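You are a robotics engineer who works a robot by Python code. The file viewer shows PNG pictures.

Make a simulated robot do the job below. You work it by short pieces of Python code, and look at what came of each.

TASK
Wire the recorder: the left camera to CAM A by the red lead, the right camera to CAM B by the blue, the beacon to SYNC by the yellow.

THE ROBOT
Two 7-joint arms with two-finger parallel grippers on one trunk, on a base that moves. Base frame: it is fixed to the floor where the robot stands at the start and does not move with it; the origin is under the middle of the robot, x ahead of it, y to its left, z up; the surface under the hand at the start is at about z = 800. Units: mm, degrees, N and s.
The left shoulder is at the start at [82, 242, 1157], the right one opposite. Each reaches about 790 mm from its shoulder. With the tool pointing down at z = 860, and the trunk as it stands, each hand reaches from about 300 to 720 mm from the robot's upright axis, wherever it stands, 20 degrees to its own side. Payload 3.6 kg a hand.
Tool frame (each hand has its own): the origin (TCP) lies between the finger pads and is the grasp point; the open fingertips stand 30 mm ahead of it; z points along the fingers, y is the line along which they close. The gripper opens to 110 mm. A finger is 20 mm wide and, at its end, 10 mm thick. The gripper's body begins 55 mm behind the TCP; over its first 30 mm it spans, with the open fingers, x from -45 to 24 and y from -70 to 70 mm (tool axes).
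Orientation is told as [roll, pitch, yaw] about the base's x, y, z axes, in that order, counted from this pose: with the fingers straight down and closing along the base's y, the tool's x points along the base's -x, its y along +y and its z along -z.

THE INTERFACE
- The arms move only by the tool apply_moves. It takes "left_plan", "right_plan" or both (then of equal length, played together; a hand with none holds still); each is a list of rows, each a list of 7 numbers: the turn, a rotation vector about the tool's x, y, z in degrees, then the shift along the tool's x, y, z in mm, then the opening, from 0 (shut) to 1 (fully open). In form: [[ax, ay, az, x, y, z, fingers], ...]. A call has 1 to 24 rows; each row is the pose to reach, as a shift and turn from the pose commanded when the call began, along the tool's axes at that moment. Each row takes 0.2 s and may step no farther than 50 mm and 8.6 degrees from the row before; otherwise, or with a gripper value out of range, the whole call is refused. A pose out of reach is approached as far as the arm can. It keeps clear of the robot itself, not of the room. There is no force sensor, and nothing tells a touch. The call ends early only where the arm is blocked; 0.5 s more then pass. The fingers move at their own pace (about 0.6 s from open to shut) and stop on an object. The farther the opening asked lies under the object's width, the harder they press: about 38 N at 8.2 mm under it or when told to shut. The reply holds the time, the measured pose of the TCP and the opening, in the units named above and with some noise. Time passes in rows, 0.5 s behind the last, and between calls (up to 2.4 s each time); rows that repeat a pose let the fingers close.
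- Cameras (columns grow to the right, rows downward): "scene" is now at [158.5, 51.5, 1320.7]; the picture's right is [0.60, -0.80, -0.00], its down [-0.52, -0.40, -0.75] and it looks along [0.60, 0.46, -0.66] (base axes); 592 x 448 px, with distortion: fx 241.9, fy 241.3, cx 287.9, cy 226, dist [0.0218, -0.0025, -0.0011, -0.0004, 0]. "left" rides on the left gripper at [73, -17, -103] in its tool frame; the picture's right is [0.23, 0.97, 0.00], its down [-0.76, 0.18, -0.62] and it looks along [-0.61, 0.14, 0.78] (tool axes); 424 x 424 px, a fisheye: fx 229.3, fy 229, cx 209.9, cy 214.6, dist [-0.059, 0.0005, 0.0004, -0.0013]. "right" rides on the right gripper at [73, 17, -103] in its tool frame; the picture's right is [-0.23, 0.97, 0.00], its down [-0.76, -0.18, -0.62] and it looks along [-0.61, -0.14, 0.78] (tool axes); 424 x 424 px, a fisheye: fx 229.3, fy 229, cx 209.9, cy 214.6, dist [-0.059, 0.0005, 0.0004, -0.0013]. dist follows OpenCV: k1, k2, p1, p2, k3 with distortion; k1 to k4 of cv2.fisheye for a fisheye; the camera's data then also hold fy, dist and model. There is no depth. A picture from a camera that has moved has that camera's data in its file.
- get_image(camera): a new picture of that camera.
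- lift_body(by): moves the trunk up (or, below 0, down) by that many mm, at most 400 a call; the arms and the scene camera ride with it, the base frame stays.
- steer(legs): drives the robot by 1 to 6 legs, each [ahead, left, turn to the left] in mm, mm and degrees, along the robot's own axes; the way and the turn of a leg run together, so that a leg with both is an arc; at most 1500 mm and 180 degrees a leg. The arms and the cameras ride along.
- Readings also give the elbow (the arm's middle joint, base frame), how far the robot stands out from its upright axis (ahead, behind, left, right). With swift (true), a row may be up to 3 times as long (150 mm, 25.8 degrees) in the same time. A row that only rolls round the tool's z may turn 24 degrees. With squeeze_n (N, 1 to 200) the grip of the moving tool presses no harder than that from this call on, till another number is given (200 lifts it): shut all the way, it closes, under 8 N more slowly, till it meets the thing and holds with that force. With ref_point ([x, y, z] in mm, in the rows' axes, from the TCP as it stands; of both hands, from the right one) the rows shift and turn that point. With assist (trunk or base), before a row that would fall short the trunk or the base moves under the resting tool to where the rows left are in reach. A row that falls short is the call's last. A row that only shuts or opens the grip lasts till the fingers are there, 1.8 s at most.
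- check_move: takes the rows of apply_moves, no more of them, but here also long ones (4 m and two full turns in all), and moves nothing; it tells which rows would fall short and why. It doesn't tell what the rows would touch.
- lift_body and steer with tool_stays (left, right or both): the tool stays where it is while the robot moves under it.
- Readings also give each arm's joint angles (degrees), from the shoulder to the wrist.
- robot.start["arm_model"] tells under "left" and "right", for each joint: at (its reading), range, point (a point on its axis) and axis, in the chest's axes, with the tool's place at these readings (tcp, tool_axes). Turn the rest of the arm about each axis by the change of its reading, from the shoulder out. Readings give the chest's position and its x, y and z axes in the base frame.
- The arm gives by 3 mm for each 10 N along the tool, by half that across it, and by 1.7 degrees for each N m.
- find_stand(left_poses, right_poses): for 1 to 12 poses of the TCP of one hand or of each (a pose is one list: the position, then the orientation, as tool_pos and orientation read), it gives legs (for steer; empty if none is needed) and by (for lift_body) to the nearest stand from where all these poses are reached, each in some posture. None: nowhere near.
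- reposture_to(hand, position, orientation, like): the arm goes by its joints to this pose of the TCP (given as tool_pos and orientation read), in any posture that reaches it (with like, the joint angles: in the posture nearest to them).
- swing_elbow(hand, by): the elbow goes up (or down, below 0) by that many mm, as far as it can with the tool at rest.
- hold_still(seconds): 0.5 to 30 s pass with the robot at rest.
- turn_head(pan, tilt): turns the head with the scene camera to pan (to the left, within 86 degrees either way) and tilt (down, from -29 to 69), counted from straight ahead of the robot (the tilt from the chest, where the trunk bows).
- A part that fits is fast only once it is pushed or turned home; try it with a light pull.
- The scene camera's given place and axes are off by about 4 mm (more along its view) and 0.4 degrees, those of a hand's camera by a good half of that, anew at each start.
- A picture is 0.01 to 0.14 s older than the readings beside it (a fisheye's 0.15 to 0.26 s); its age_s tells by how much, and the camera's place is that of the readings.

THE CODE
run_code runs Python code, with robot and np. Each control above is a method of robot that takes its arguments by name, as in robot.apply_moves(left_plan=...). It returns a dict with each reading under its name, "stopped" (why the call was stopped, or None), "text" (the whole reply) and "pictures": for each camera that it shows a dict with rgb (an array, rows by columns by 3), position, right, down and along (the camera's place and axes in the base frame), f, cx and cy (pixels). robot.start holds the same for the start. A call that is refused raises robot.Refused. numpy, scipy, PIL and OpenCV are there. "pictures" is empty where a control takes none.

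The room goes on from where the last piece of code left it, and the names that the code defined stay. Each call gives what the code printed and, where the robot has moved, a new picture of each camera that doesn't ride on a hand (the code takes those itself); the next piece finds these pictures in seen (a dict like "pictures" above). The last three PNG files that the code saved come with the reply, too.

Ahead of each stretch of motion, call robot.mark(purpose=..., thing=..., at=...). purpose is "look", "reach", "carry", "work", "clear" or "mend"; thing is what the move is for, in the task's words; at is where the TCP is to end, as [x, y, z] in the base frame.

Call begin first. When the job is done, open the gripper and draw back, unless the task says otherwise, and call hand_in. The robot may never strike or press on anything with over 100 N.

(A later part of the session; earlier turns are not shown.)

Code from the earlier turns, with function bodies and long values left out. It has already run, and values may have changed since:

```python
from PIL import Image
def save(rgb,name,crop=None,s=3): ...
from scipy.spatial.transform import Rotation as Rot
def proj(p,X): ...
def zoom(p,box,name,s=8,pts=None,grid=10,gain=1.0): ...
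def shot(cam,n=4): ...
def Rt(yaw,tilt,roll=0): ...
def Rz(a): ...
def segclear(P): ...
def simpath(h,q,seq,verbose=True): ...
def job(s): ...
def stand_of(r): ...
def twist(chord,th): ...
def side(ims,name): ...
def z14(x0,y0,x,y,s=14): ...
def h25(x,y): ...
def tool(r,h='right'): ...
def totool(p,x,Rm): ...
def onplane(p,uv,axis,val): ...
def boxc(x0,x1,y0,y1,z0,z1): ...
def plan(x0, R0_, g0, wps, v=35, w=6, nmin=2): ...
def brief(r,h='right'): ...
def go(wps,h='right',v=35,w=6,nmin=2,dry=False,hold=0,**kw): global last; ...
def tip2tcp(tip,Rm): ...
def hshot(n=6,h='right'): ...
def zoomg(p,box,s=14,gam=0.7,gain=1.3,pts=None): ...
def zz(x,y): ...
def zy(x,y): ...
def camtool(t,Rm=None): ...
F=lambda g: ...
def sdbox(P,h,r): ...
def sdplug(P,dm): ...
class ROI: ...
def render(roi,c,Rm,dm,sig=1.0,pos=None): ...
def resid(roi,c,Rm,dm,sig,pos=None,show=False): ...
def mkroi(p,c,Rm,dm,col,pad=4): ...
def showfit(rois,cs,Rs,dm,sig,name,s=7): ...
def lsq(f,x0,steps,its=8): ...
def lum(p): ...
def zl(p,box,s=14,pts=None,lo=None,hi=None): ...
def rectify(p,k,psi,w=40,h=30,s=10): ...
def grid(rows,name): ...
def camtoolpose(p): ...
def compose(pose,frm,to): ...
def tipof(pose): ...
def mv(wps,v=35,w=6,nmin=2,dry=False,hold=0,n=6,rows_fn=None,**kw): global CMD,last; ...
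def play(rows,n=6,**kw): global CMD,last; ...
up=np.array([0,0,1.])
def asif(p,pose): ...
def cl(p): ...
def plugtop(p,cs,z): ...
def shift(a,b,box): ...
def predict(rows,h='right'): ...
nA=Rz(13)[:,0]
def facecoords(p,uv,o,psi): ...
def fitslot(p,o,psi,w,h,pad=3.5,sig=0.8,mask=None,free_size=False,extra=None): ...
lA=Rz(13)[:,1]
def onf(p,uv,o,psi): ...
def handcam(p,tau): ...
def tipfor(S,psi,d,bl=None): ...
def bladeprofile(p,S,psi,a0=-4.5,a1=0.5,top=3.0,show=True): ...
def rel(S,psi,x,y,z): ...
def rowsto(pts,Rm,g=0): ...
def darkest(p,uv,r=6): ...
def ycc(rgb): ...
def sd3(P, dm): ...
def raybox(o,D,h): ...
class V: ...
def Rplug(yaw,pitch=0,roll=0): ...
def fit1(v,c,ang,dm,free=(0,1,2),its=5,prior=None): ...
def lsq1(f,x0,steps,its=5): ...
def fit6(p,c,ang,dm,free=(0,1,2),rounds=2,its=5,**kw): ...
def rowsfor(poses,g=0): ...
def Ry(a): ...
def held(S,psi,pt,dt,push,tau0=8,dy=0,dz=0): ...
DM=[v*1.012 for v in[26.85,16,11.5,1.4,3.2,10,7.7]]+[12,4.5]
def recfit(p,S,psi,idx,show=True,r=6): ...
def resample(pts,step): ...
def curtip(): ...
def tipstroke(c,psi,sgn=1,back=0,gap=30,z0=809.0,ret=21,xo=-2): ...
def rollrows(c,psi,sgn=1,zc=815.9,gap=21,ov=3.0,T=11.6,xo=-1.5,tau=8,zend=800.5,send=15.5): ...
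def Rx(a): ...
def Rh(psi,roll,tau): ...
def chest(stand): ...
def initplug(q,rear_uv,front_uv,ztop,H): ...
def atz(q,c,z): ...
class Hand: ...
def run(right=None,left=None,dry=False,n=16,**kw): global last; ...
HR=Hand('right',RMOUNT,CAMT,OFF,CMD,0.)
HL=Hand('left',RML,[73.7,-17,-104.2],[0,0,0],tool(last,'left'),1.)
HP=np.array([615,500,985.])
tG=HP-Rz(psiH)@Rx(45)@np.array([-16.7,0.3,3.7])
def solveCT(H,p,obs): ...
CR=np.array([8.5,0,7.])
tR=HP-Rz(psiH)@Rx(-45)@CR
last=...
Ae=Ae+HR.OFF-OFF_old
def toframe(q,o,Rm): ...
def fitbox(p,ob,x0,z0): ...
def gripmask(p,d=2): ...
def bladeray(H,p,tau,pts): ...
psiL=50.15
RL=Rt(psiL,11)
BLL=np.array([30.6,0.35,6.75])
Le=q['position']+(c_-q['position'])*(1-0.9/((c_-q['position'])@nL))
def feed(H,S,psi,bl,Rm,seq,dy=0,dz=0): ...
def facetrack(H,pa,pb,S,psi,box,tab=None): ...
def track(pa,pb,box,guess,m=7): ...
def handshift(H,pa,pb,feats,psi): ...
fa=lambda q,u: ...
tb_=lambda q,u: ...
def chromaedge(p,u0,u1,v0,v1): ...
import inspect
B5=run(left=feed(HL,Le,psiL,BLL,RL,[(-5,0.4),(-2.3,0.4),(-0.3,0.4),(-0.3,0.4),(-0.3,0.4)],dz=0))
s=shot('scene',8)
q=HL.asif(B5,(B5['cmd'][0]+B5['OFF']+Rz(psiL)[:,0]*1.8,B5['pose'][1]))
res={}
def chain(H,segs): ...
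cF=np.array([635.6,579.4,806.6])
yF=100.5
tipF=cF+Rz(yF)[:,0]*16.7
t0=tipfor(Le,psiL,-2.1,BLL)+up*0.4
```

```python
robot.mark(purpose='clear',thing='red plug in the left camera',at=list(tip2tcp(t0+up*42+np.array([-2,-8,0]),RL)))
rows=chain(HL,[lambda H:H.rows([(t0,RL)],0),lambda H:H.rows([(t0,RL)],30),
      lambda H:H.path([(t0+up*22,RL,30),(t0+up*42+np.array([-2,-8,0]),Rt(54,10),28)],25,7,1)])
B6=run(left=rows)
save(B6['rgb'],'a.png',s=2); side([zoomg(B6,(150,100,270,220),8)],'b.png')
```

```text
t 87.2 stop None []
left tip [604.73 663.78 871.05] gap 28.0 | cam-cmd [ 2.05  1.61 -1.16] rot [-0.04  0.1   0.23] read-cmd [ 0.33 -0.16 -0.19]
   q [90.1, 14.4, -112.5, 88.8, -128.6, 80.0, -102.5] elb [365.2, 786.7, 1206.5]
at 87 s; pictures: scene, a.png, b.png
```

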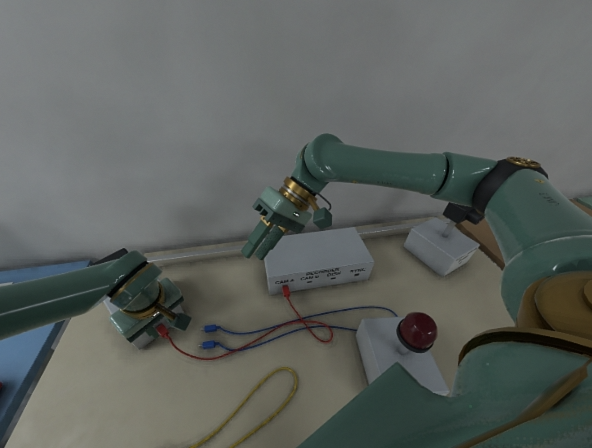

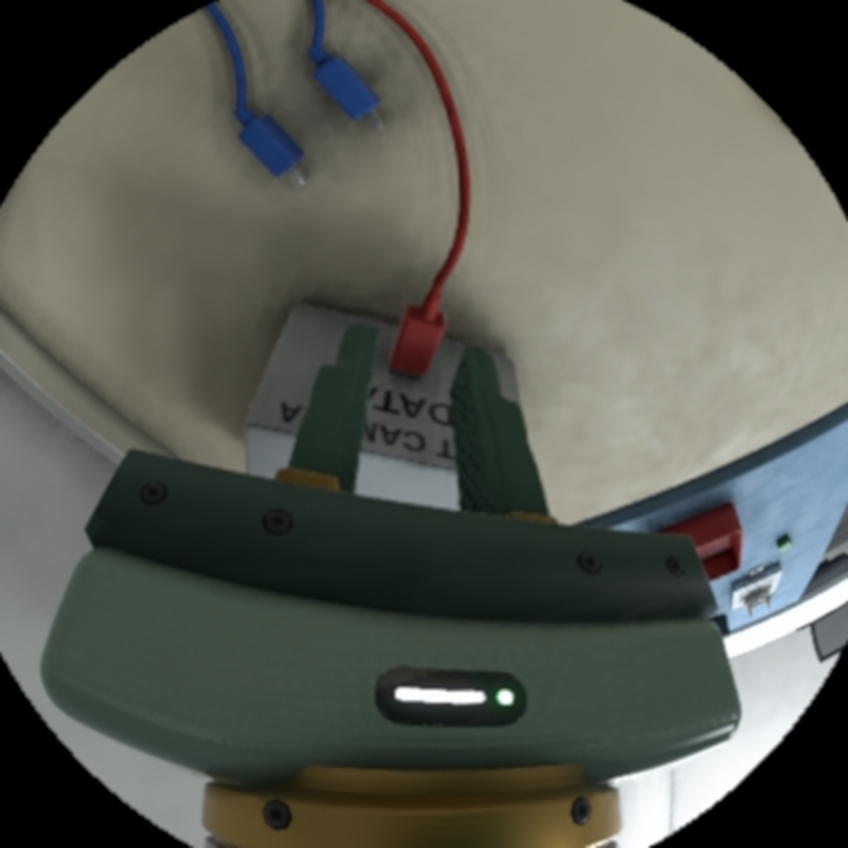

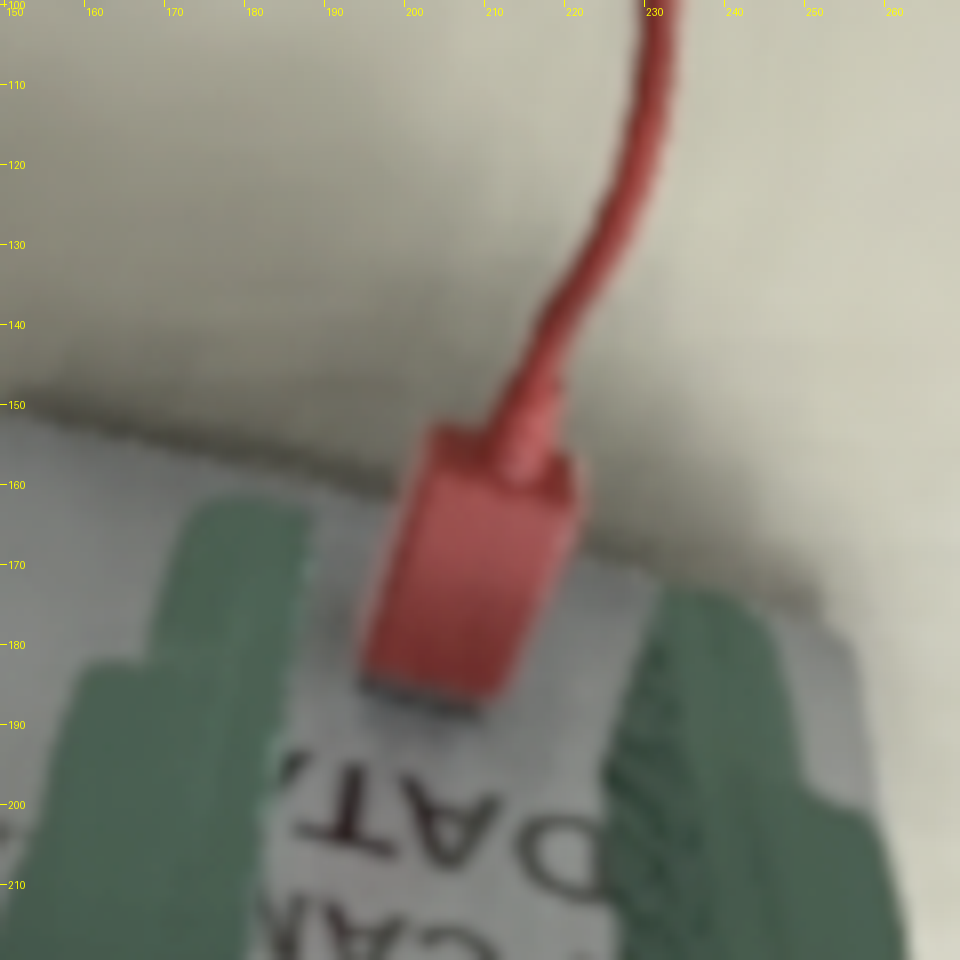

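```python
q=HL.cl(B6)
c0=Le-Rz(psiL)[:,0]*17.6
c,ang,v=fit6(q,c0,[psiL,0,0],DM,free=(0,1,2),rounds=3); print('rel to socket',Rz(psiL).T@(c-Le), Rz(psiL).T@(atz(q,c,835.4)-Le))
c,ang,v=fit6(q,cF,[100.5,0,90],DM,free=(0,2),rounds=3); print(atz(q,c,806.6))
RF=Rt(yF,0)
robot.mark(purpose='reach',thing='first plug of the blue lead',at=list(tip2tcp(tipF,RF)))
rows=HL.path([(tipF+up*66+np.array([-12,36,0]),Rt(76,5),26),(tipF+up*52+np.array([-2,8,0]),Rt(95,1),24),(tipF+up*35,RF,24)],35,7,2)
C1=run(left=rows)
save(C1['rgb'],'a.png',s=2); side([zoomg(C1,(150,60,290,200),7)],'b.png')
```

```text
centre [612.55 679.37 836.76] yaw,pitch(nose down),roll [49.3 -0.  -5.3] rms 1.29
rel to socket [-18.94   0.05   1.37] [-17.94   0.28   0.  ]
centre [633.59 579.79 811.32] yaw,pitch(nose down),roll [101.2   0.   87.5] rms 1.13
[635.51 579.89 806.6 ]
t 89.5 stop None []
left tip [632.56 595.82 838.5 ] gap 23.6 | cam-cmd [ 2.96  2.85 -0.58] rot [-0.03 -0.12  0.27] read-cmd [0.14 0.38 1.  ]
   q [78.9, 3.9, -102.0, 71.0, -127.0, 86.1, -68.2] elb [397.2, 733.8, 1155.5]
at 89 s; pictures: scene, a.png, b.png
```

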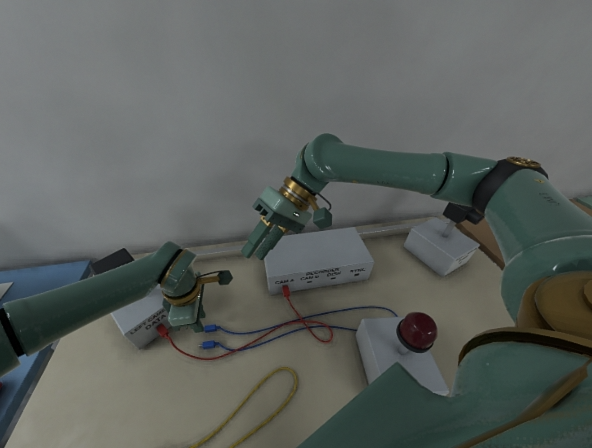

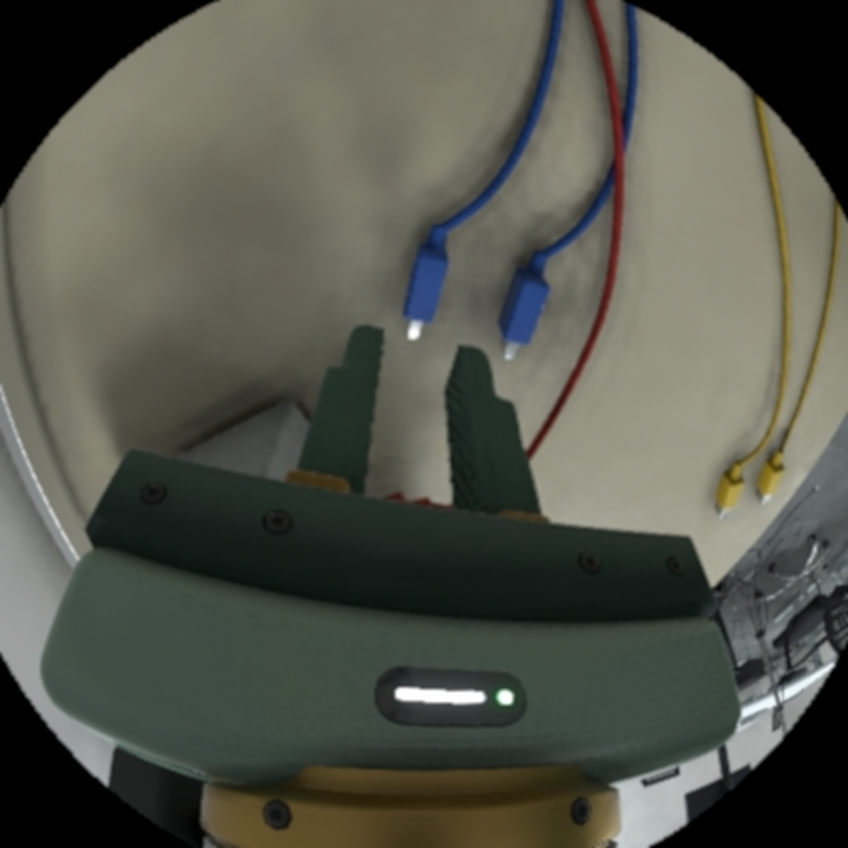

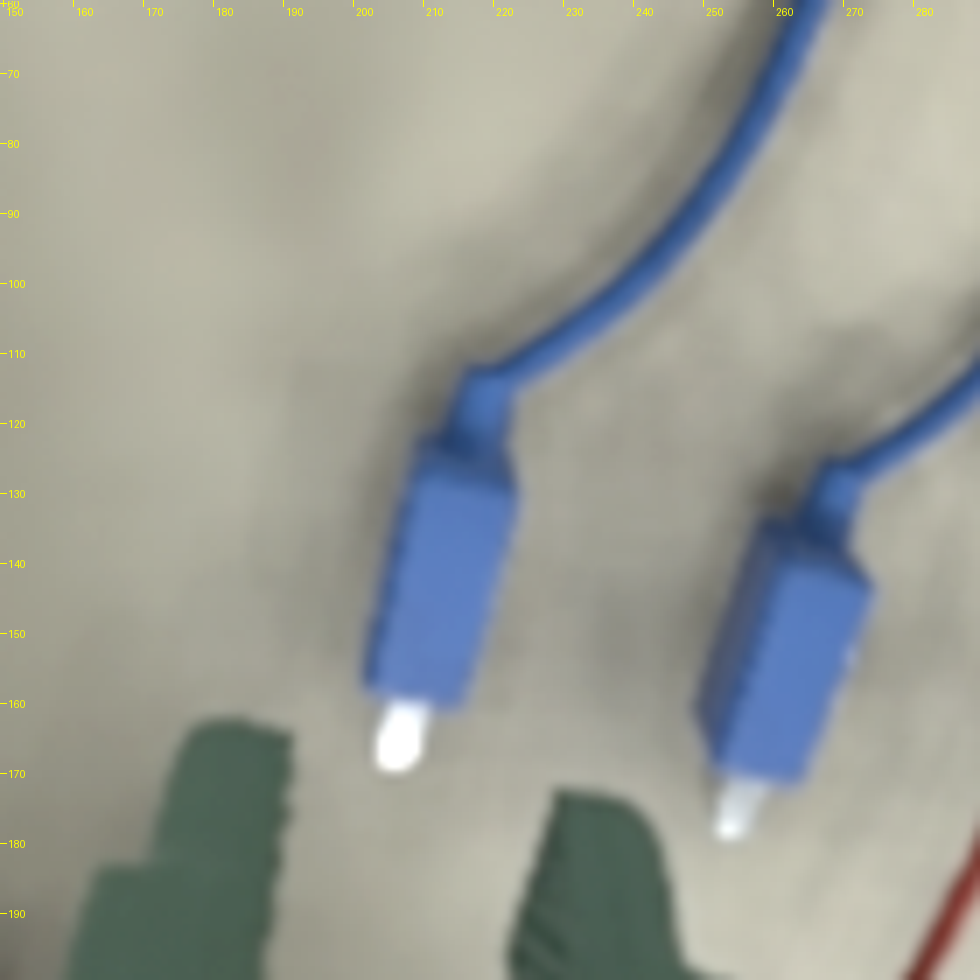

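```python
q=HL.cl(C1)
c,ang,v=fit6(q,cF,[100.5,0,90],DM,free=(0,2),rounds=3); cF2=atz(q,c,806.6); print(cF2, Rz(yF).T@(cF2-HL.tip()))
c2,ang2,v=fit6(q,[596.5,571.9,806.6],[100.5,0,90],DM,free=(0,2),rounds=3); print(atz(q,c2,806.6))
# earlier hand-over variables
print([ (k,np.round(globals()[k],1)) for k in ('HP','CR','CG') if k in globals()])
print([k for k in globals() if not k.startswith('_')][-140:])
```

```text
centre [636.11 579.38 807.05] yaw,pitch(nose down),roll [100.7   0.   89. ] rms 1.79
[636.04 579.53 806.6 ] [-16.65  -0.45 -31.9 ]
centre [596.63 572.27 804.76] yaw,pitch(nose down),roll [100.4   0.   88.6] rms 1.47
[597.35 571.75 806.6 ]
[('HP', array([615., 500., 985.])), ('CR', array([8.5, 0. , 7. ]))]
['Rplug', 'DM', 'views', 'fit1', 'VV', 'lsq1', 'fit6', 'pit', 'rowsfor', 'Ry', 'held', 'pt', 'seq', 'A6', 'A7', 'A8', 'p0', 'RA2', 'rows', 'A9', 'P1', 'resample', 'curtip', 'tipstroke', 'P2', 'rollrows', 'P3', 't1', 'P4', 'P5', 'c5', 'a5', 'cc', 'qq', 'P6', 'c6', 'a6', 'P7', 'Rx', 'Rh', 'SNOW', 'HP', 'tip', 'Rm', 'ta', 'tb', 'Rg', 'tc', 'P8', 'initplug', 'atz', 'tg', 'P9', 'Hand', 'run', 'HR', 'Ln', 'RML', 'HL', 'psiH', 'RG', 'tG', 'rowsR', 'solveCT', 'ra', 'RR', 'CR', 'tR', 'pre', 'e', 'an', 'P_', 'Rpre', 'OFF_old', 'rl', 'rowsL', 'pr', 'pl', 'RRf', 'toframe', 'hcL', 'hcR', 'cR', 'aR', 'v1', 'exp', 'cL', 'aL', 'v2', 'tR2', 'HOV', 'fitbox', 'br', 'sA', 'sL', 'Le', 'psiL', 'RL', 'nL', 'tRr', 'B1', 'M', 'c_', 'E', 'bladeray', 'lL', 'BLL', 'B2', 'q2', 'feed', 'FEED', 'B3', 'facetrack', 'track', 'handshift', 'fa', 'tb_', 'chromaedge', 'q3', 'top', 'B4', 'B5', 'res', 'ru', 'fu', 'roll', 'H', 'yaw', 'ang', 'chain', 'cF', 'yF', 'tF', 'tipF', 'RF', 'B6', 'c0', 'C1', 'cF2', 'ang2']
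at 89 s; pictures: none, as the robot has not moved
```

```python
print('tG',tG,'tR',tR,Rz(45).T@(HP-tG),(Rz(45)@Rx(45)).T@(HP-tG),(Rz(45)@Rx(-45)).T@(HP-tR))
yF=100.6; RF=Rt(yF,0); tipF=cF2+Rz(yF)[:,0]*16.7; tipF[2]=803.3
robot.mark(purpose='reach',thing='first plug of the blue lead',at=list(tip2tcp(tipF,RF)))
rows=chain(HL,[lambda H:H.path([(tipF,RF,24)],16,7,1),lambda H:H.rows([(tipF,RF)]*3,0)])
C2=run(left=rows)
side([zoomg(C2,(160,110,260,220),8)],'b.png')
```

```text
tG [625.11 513.51 982.17] tR [612.49 490.49 980.05] [-16.7   -2.4    2.83] [-16.7   0.3   3.7] [ 8.5 -0.   7. ]
t 91.3 stop None []
left tip [632.97 595.94 803.3 ] gap 11.0 | cam-cmd [ 0.34  3.58 -1.49] rot [-0.03  0.06  0.08] read-cmd [-0.77  0.06  0.5 ]
   q [75.0, 2.2, -103.1, 65.7, -127.5, 82.3, -69.2] elb [394.1, 721.7, 1130.5]
at 91 s; pictures: scene, b.png
```

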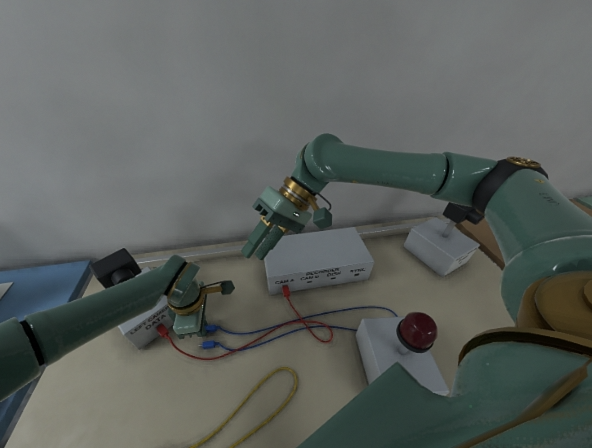

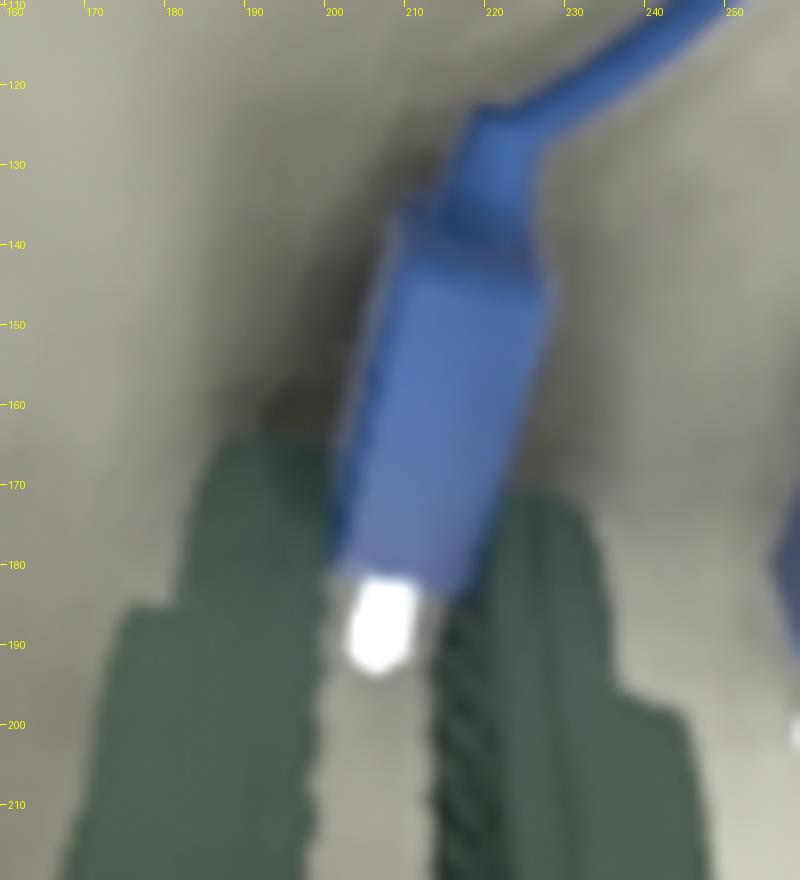

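```python
hc=HL.handcam(C2,0); cg,ag,v=fit6(hc,[-16.7,0,3.5],[0,0,90],DM,free=(0,1,2),rounds=3)
CG=np.array([-16.7,0,3.5])
def hopose(HP,psi,CG,CR,tg=0,tr=8,sg=-1):
    Fg=Rz(psi)@Rx(45*sg); Fr=Rz(psi)@Rx(-45*sg)
    return HP-Fg@CG,Rh(psi,45*sg,tg),HP-Fr@CR,Rh(psi,-45*sg,tr)
tG,RG,tR,RR=hopose(HP,45,CG,CR)
pre=tR-RR[:,2]*45
rowsL=HL.path([(tipF+up*35,RF,0),(np.array([628,560,905.]),Rh(78,-20,0),0),(np.array([622,525,962.]),Rh(52,-41,0),0),(tG,RG,0)],35,7,2)
rr=HR.path([(pre,RR,30)],25,6,2)
rowsR=[[0,0,0,0,0,0,HR.g]]*(len(rowsL)-len(rr))+rr
print(len(rowsL),len(rr)); run(left=rowsL,right=rowsR,dry=True)
```

```text
centre [-15.66   0.54  -0.24] yaw,pitch(nose down),roll [-1.4 -6.4 85.9] rms 1.67
15 4
right 15 rows; pred q [ 70.  60. -75. 121. 118. -60.  59.] err 0.0 min margin 23 arm clr 140 cam clr 164 elbow [ 701.   53. 1176.]
left 15 rows; pred q [  83.   26.  -96.  110. -123.   45.  -92.] err 0.0 min margin 22 arm clr 352 cam clr 266 elbow [ 317.  823. 1182.]
every row is in reach
at 91 s; pictures: scene
```

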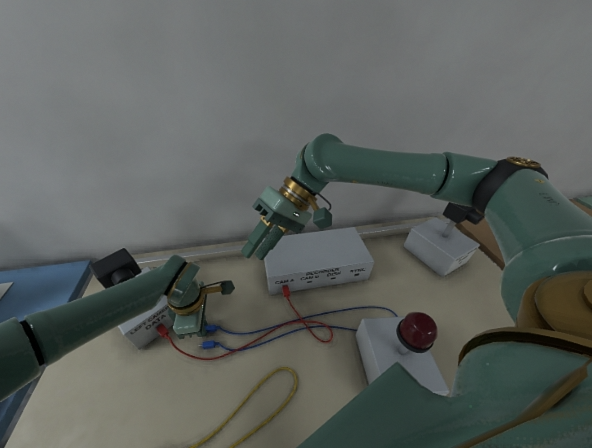

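```python
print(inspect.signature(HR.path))
rowsL=HL.path([(tipF+up*35,RF,0),(np.array([628,560,905.]),Rh(78,-20,0),0),(np.array([622,525,962.]),Rh(52,-41,0),0),(tG,RG,0)],v=35,w=7,hold=2)
rr=HR.path([(pre,RR,30)],v=18,w=6,hold=2)
rowsR=[[0,0,0,0,0,0,HR.g]]*(len(rowsL)-len(rr))+rr
robot.mark(purpose='carry',thing='first plug of the blue lead, to the right hand',at=list(tip2tcp(tG,RG)))
pr,pl=run(left=rowsL,right=rowsR)
side([Image.fromarray(pr['rgb']).resize((848,848),Image.LANCZOS),Image.fromarray(pl['rgb']).resize((848,848),Image.LANCZOS)],'a.png')
```

```text
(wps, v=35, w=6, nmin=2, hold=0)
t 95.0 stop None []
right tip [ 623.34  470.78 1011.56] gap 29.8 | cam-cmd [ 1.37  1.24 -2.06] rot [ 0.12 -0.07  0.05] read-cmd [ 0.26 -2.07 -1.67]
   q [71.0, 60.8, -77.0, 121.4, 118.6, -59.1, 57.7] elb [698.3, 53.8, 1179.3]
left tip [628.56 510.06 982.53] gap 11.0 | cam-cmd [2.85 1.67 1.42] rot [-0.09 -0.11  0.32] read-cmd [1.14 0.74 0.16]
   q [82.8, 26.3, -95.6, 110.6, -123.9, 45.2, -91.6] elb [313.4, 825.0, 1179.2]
at 95 s; pictures: scene, a.png
```

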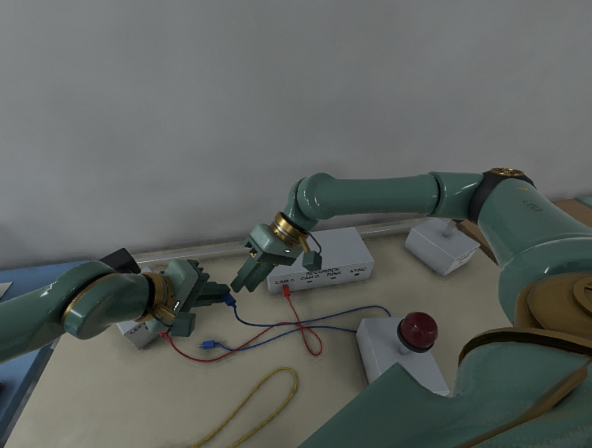

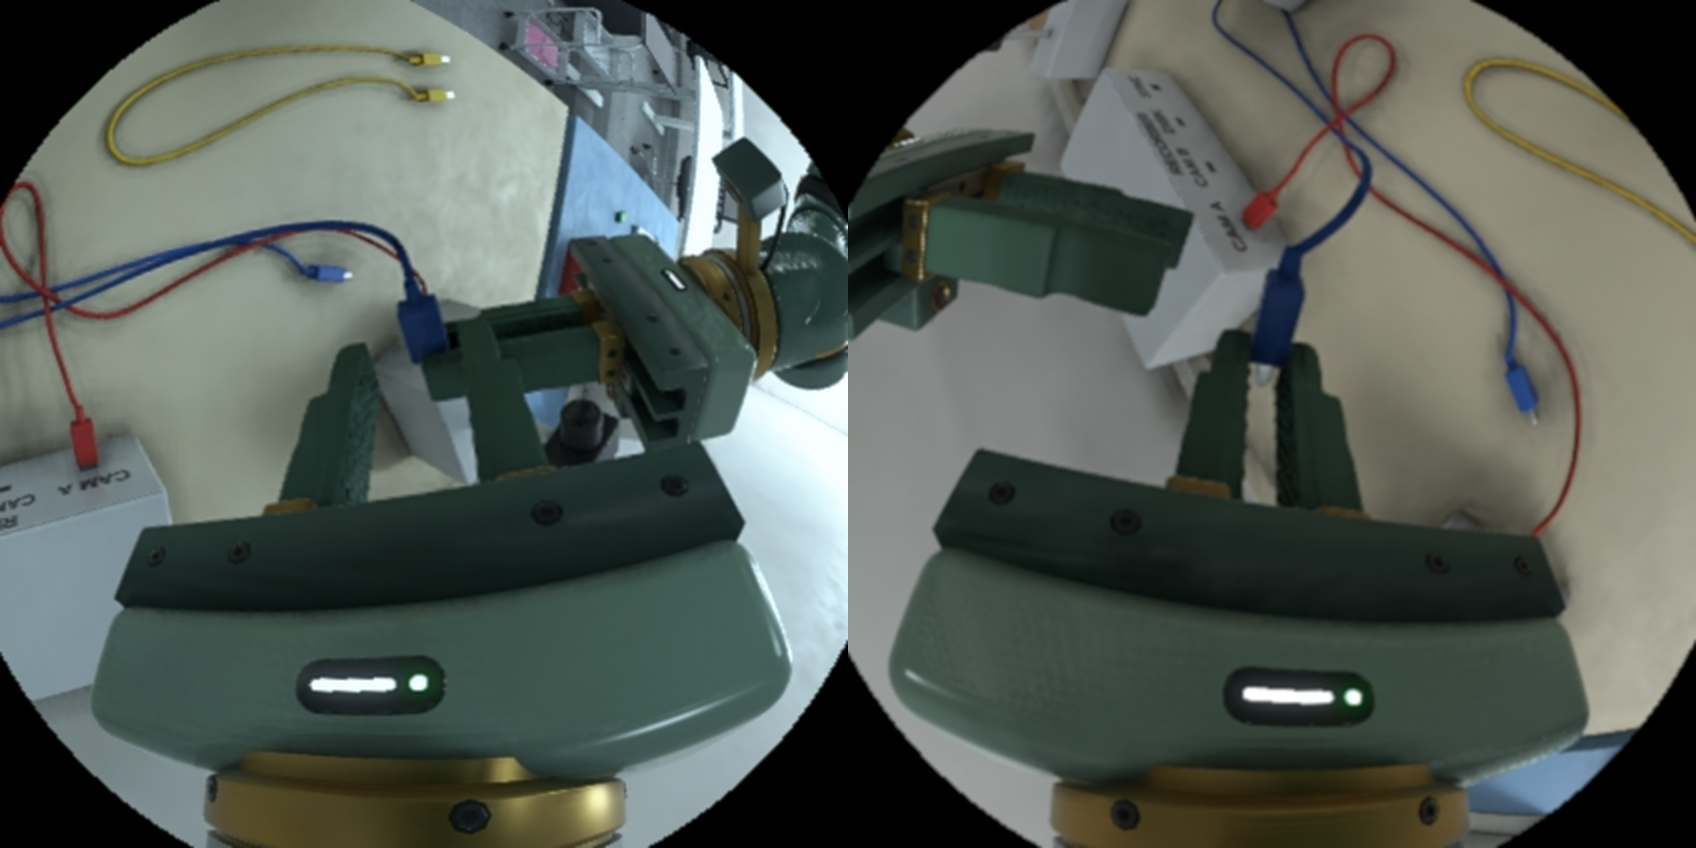

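```python
hcL=HL.handcam(pl,0); hcR=HR.handcam(pr,8)
Fr=Rz(45)@Rx(45)
exp=Fr.T@(HP-HR.tip()); print('expected in right frame',exp)
cL,aL,v2=fit6(hcL,[-16.7,0,3.5],[0,0,90],DM,free=(0,2),rounds=2)
cR,aR,v1=fit6(hcR,exp,[0,0,0],DM,free=(0,),rounds=3)
print('on the expected height',atz(hcR,cR,exp[2]))
def outline(p,c,Rm,dm):
    C=boxc(-dm[0]/2,dm[0]/2,-dm[1]/2,dm[1]/2,-dm[2]/2,dm[2]/2); return proj(p,c+C@Rm.T)
side([zoomg(pr,(180,120,250,200),10,pts=outline(hcR,exp,Rplug(0,0,0),DM)),zoomg(pl,(180,120,250,200),10,pts=outline(hcL,np.array([-16.7,0,3.5]),Rplug(0,0,90),DM))],'b.png')
print(track(C2,pl,(203,140,226,184),(0,0)))
```

```text
expected in right frame [ 14.76   0.   -37.56]
centre [-16.97   0.1    1.04] yaw,pitch(nose down),roll [-0.7  0.  88.8] rms 1.66
centre [ 14.14   0.07 -37.43] yaw,pitch(nose down),roll [0. 0. 0.] rms 1.6
on the expected height [ 14.23   0.06 -37.56]
(array([-4.88, 27.61]), 0.5295683488306985)
at 95 s; pictures: b.png
```

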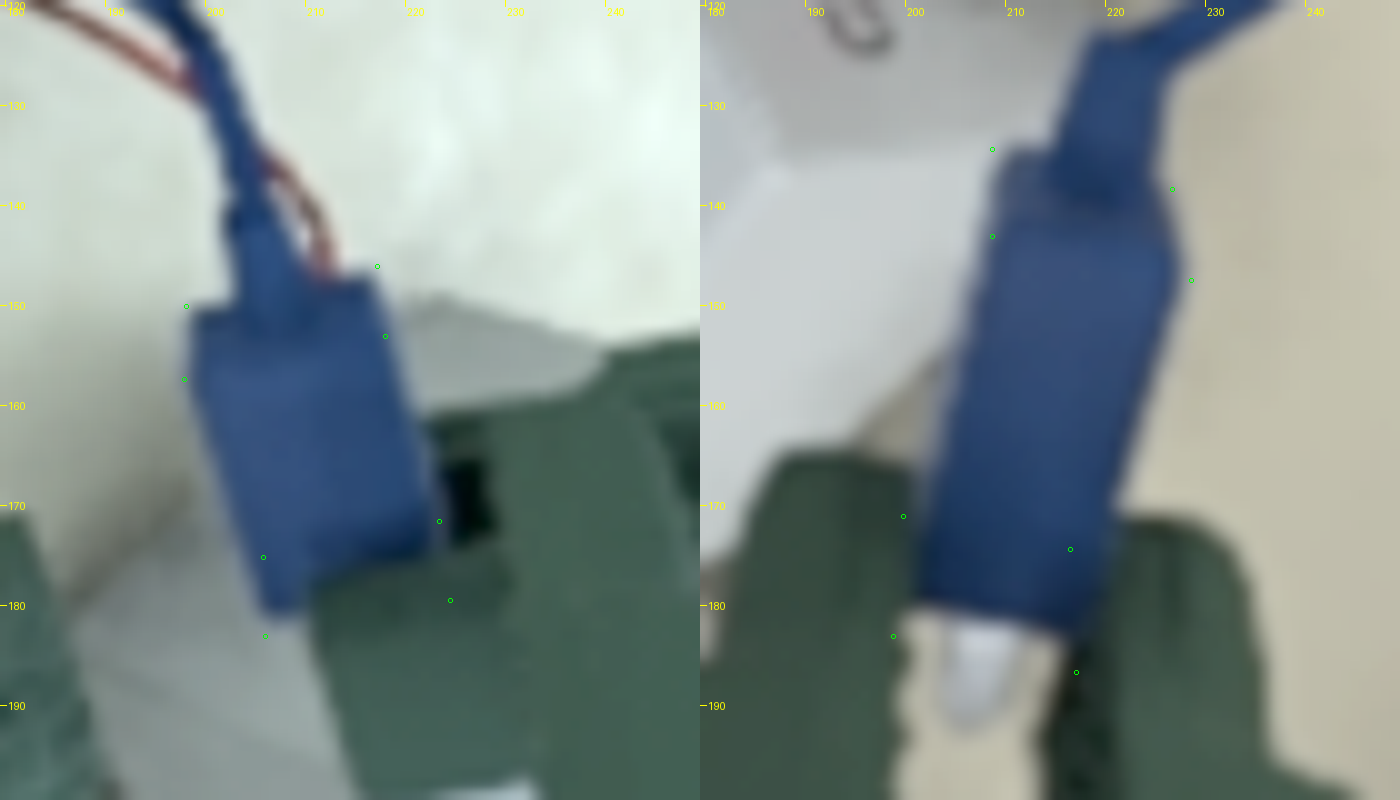

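```python
tR2=tR+Fr@np.array([-0.5,0,0])
robot.mark(purpose='reach',thing='first plug of the blue lead, in the left hand',at=list(tip2tcp(tR2,RR)))
rows=chain(HR,[lambda H:H.path([(tR2,RR,28)],v=18,hold=1),lambda H:H.rows([(tR2,RR)]*3,0)])
C3=run(right=rows)
pl2=shot('left',8)
side([zoomg(C3,(170,150,260,240),9),zoomg(pl2,(170,110,260,200),9)],'b.png'); print(last['left_finger_gap'])
```

```text
t 97.0 stop None []
right tip [605.14 497.14 980.05] gap 15.6 | cam-cmd [ 2.12  1.49 -1.65] rot [0.13 0.18 0.28] read-cmd [ 0.66 -1.63 -0.56]
   q [68.1, 54.8, -79.2, 119.4, 110.5, -55.4, 60.2] elb [705.6, 79.1, 1155.5]
11.0
at 97 s; pictures: scene, b.png
```

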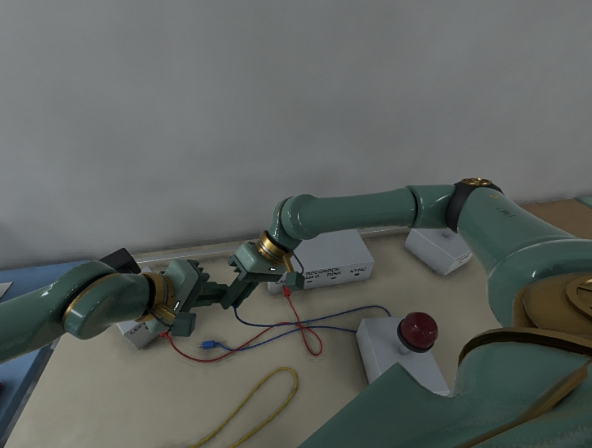

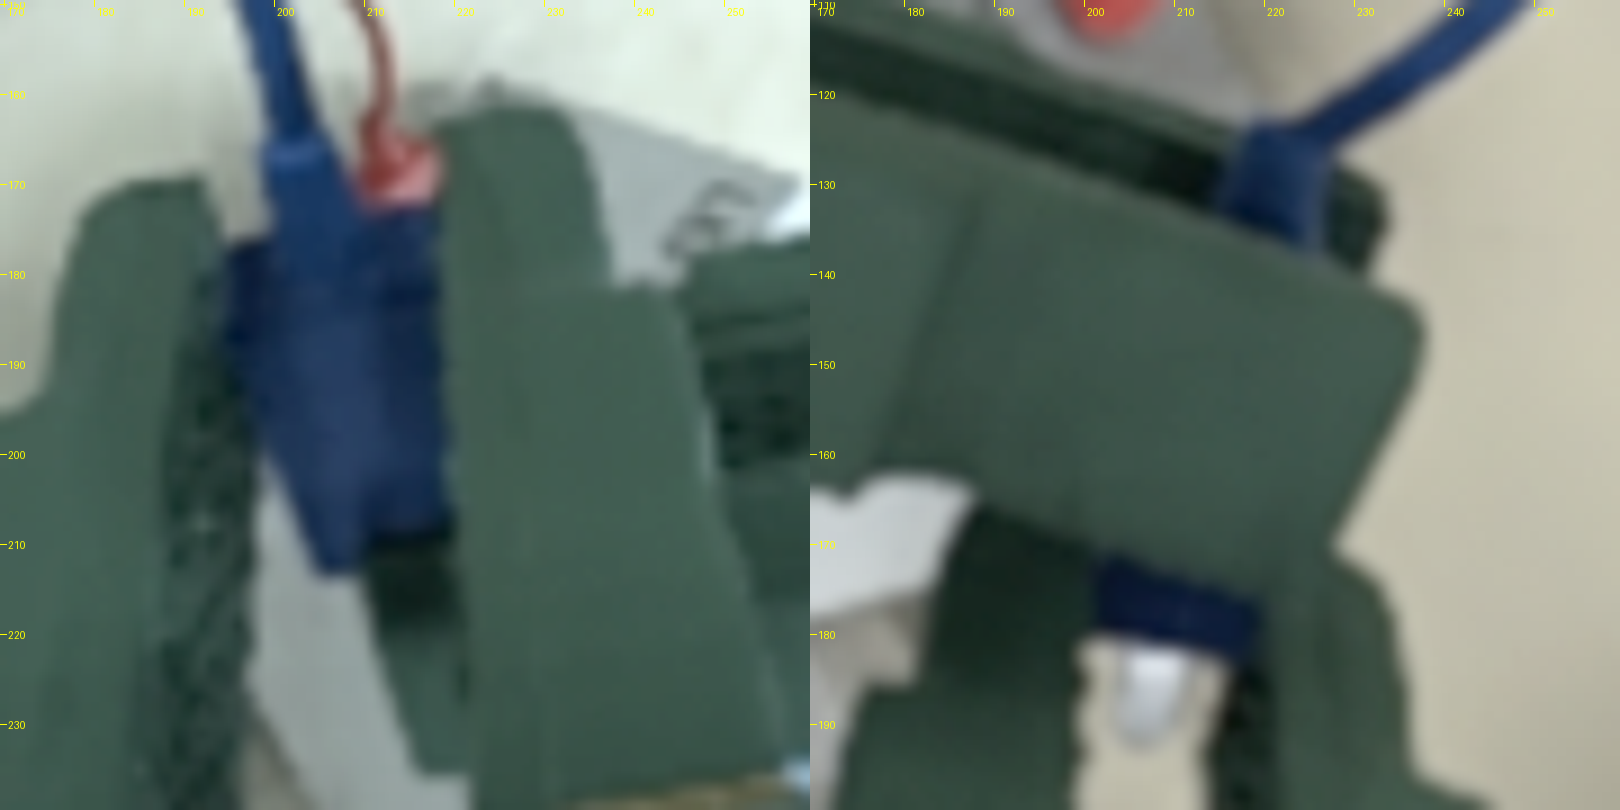

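```python
Be=Ae-70*lA; print(Ae,Be,nA,lA)
BLR=np.array([30.3,0,7.0]); RB=Rt(13,9)
tB=tipfor(Be,13,45,BLR)+up*8
rows=HR.path([(np.array([632,430,965.]),Rh(33,28,8),0),(np.array([660,335,900.]),Rh(16,4,9),0),(tB,RB,0)],v=35,w=7,hold=2)
run(right=rows,dry=True)
rows2=chain(HR,[lambda H:rows,lambda H:H.path([(tipfor(Be,13,-7,BLR),RB,0)],v=30)]); HR.predict(rows2)
robot.mark(purpose='clear',thing='first plug of the blue lead (left hand lets go)',at=list(tip2tcp(tG-RG[:,2]*60,RG)))
rows=chain(HL,[lambda H:H.rows([(tG,RG)],28),lambda H:H.path([(tG-RG[:,2]*60,RG,28)],v=28,hold=2)])
C4=run(left=rows); pr2=shot('right',12)
side([zoomg(pr2,(170,150,260,240),9),zoomg(C4,(170,90,260,180),9)],'b.png')
```

```text
[751.4  396.04 836.65] [767.15 327.83 836.65] [0.97 0.22 0.  ] [-0.22  0.97  0.  ]
right 14 rows; pred q [ 68.  63. -99. 124.  74. -84. 117.] err 0.0 min margin 7 arm clr 69 cam clr 85 elbow [ 693.   38. 1163.]
every row is in reach
right 17 rows; pred q [ 69.  60. -97. 113.  78. -80. 107.] err 0.0 min margin 7 arm clr 69 cam clr 85 elbow [ 699.   51. 1163.]
t 98.6 stop None []
left tip [ 598.56  540.06 1024.95] gap 27.7 | cam-cmd [3.59 2.26 1.15] rot [-0.08 -0.15  0.43] read-cmd [ 0.04  1.24 -0.46]
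   q [87.6, 35.0, -93.6, 118.8, -117.8, 47.9, -94.7] elb [281.6, 850.8, 1205.6]
at 99 s; pictures: scene, b.png
```

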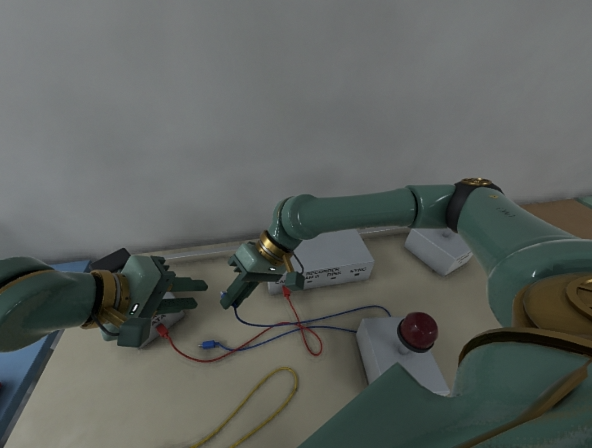

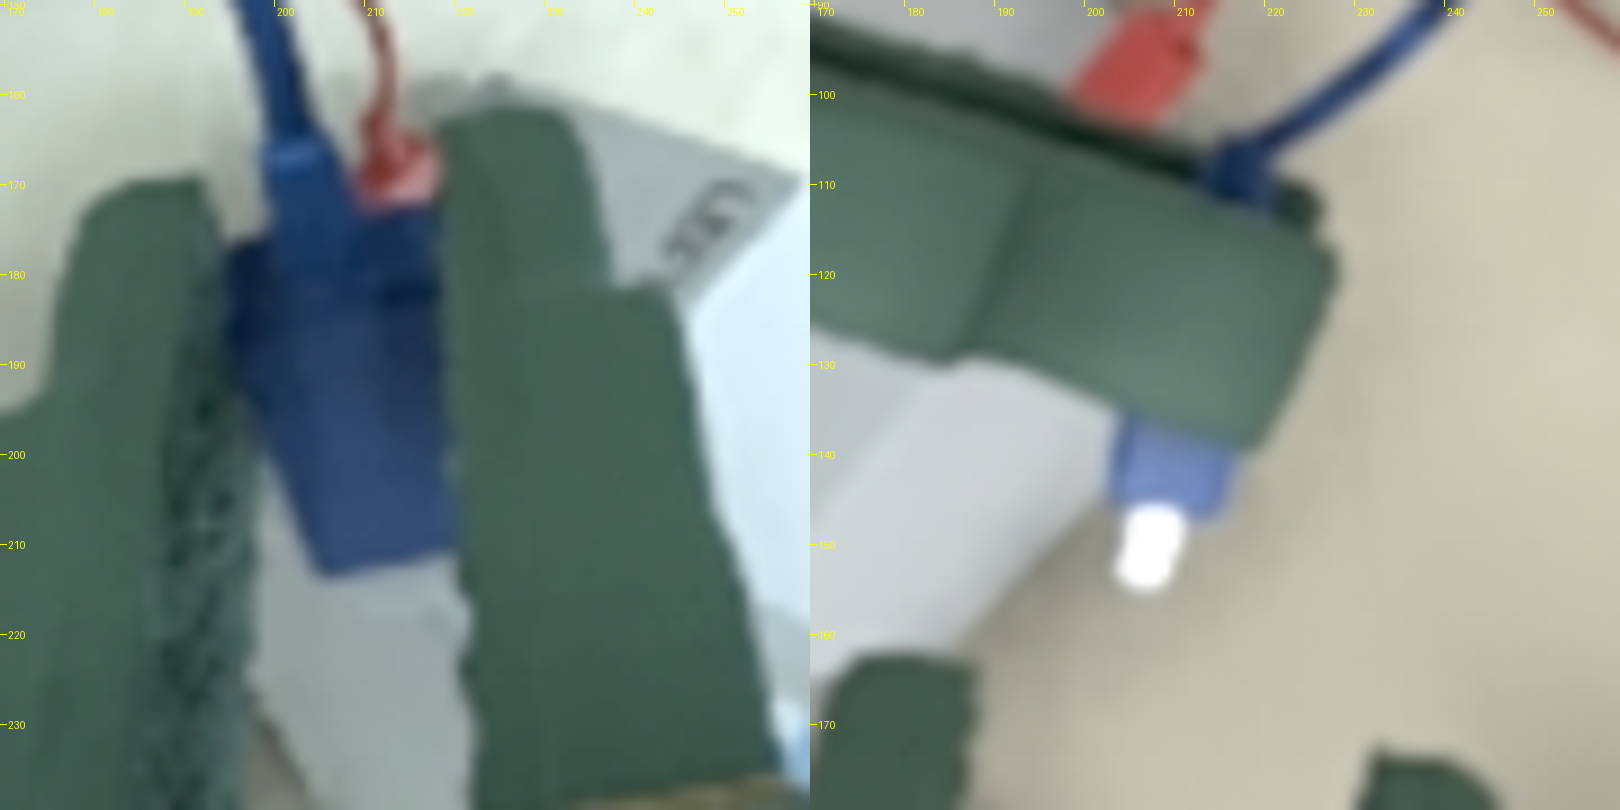

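```python
pr2['pose']=HR.campose(pr2); 
hcR=HR.handcam(pr2,8)
qL=toframe(HL.cl(C4),HR.tip(),Fr) if False else None
def inframe(p,o,F):
    q=dict(p); q['position']=F.T@(np.array(p['position'])-o)
    for k in('right','down','along'): q[k]=F.T@np.array(p[k])
    return q
qL=inframe(HL.cl(C4),HR.tip(),Fr); print(qL['position'])
cR,aR,v1=fit6(hcR,[8.5,0,7],[0,0,0],DM,free=(0,),rounds=3); print(atz(hcR,cR,7))
cc,aa,v2=fit6(qL,[8.5,0,7],[0,0,0],DM,free=(1,),rounds=3); print('at y=0',qL['position']+(cc-qL['position'])*qL['position'][1]/(qL['position'][1]-cc[1]))
def model_pts(c,Rm,dm):
    return c+np.r_[boxc(-dm[0]/2,dm[0]/2,-dm[1]/2,dm[1]/2,-dm[2]/2,dm[2]/2),boxc(dm[0]/2,dm[0]/2+dm[6],-dm[7]/2,dm[7]/2,-dm[8]/2,dm[8]/2),[[-dm[0]/2-dm[5],0,0]]]@Rm.T
fin=np.array([Rt(0,8)@np.array([a,b,0]) for a in(-10,10) for b in(-18,-8,8,18)])
side([zoomg(pr2,(180,155,240,225),12,pts=proj(hcR,model_pts(np.array([8.5,0,7]),np.eye(3),DM))),zoomg(C4,(180,95,240,165),12,pts=proj(qL,np.r_[model_pts(np.array([8.5,0,7]),np.eye(3),DM),fin]))],'b.png')
```

```text
[-49.58 189.6   22.67]
centre [ 9.93 -0.99  4.48] yaw,pitch(nose down),roll [-0.  0.  0.] rms 1.34
[ 7.76 -0.59  7.  ]
centre [4.31 8.11 8.46] yaw,pitch(nose down),roll [0.  0.4 0. ] rms 1.83
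at y=0 [6.72 0.   7.83]
at 99 s; pictures: b.png
```

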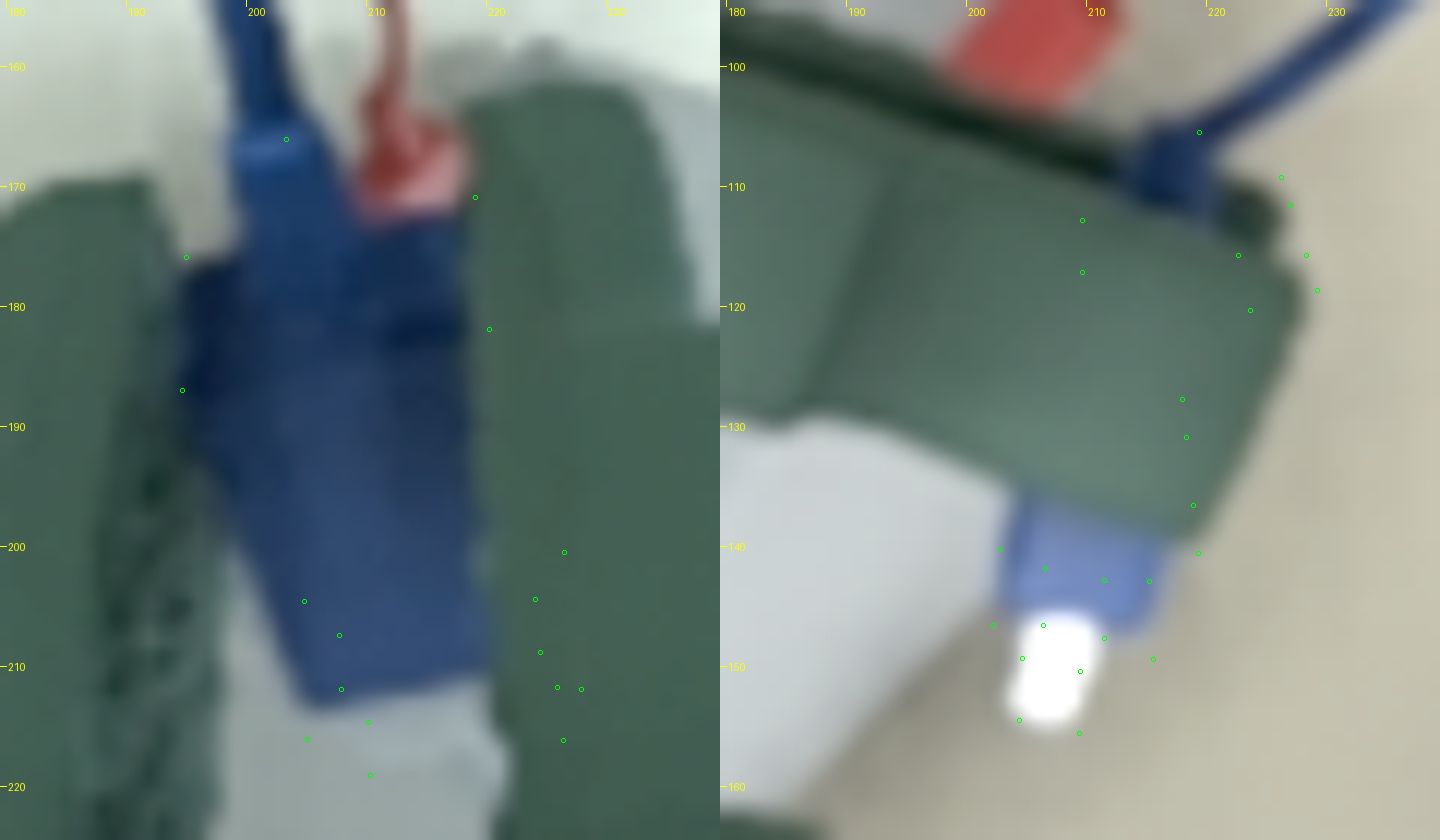

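```python
BLR=np.array([29.7,-0.4,7.1]); RB=Rt(13,9)
tB=tipfor(Be,13,40,BLR)+up*8
rowsR=HR.path([(np.array([636,430,965.]),Rh(33,28,8),0),(np.array([668,340,900.]),Rh(16,4,9),0),(tB,RB,0)],v=35,w=7,hold=2)
cN=np.array([597.2,571.8,806.6]); yN=100.4; RN=Rt(yN,0); tipN=cN+Rz(yN)[:,0]*16.7; tipN[2]=803.3
rl=HL.path([(np.array([592,572,975.]),Rh(65,-25,0),26),(tipN+up*55,RN,24)],v=35,w=8,hold=2)
rowsL=[[0,0,0,0,0,0,HL.g]]*max(0,len(rowsR)-len(rl))+rl
print(len(rowsR),len(rl)); HL.predict(rowsL)
robot.mark(purpose='carry',thing='first plug of the blue lead, to CAM B',at=list(tip2tcp(tipfor(Be,13,-3.7,BLR),RB)))
D1,N1=run(right=rowsR,left=rowsL)
side([Image.fromarray(D1['rgb']).resize((848,848),Image.LANCZOS),Image.fromarray(N1['rgb']).resize((848,848),Image.LANCZOS)],'a.png')
side([zoomg(D1,(130,160,290,260),8)],'b.png')
```

```text
14 14
left 14 rows; pred q [  84.   10. -106.   87. -126.   85.  -58.] err 0.0 min margin 24 arm clr 357 cam clr 285 elbow [ 384.  763. 1175.]
t 101.7 stop None []
right tip [699.14 312.54 837.55] gap 15.6 | cam-cmd [ 2.3  -1.27 -2.16] rot [ 0.06 -0.01  0.01] read-cmd [ 0.83 -0.99  0.52]
   q [67.6, 62.6, -97.8, 122.8, 74.6, -83.6, 115.0] elb [690.2, 37.9, 1165.0]
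left tip [594.19 588.23 858.3 ] gap 24.5 | cam-cmd [ 3.16  4.56 -1.45] rot [ 0.15 -0.11  0.01] read-cmd [ 0.51 -0.13 -0.2 ]
   q [83.8, 9.4, -106.1, 86.2, -125.7, 85.0, -58.5] elb [383.7, 762.2, 1177.7]
at 102 s; pictures: scene, a.png, b.png
```

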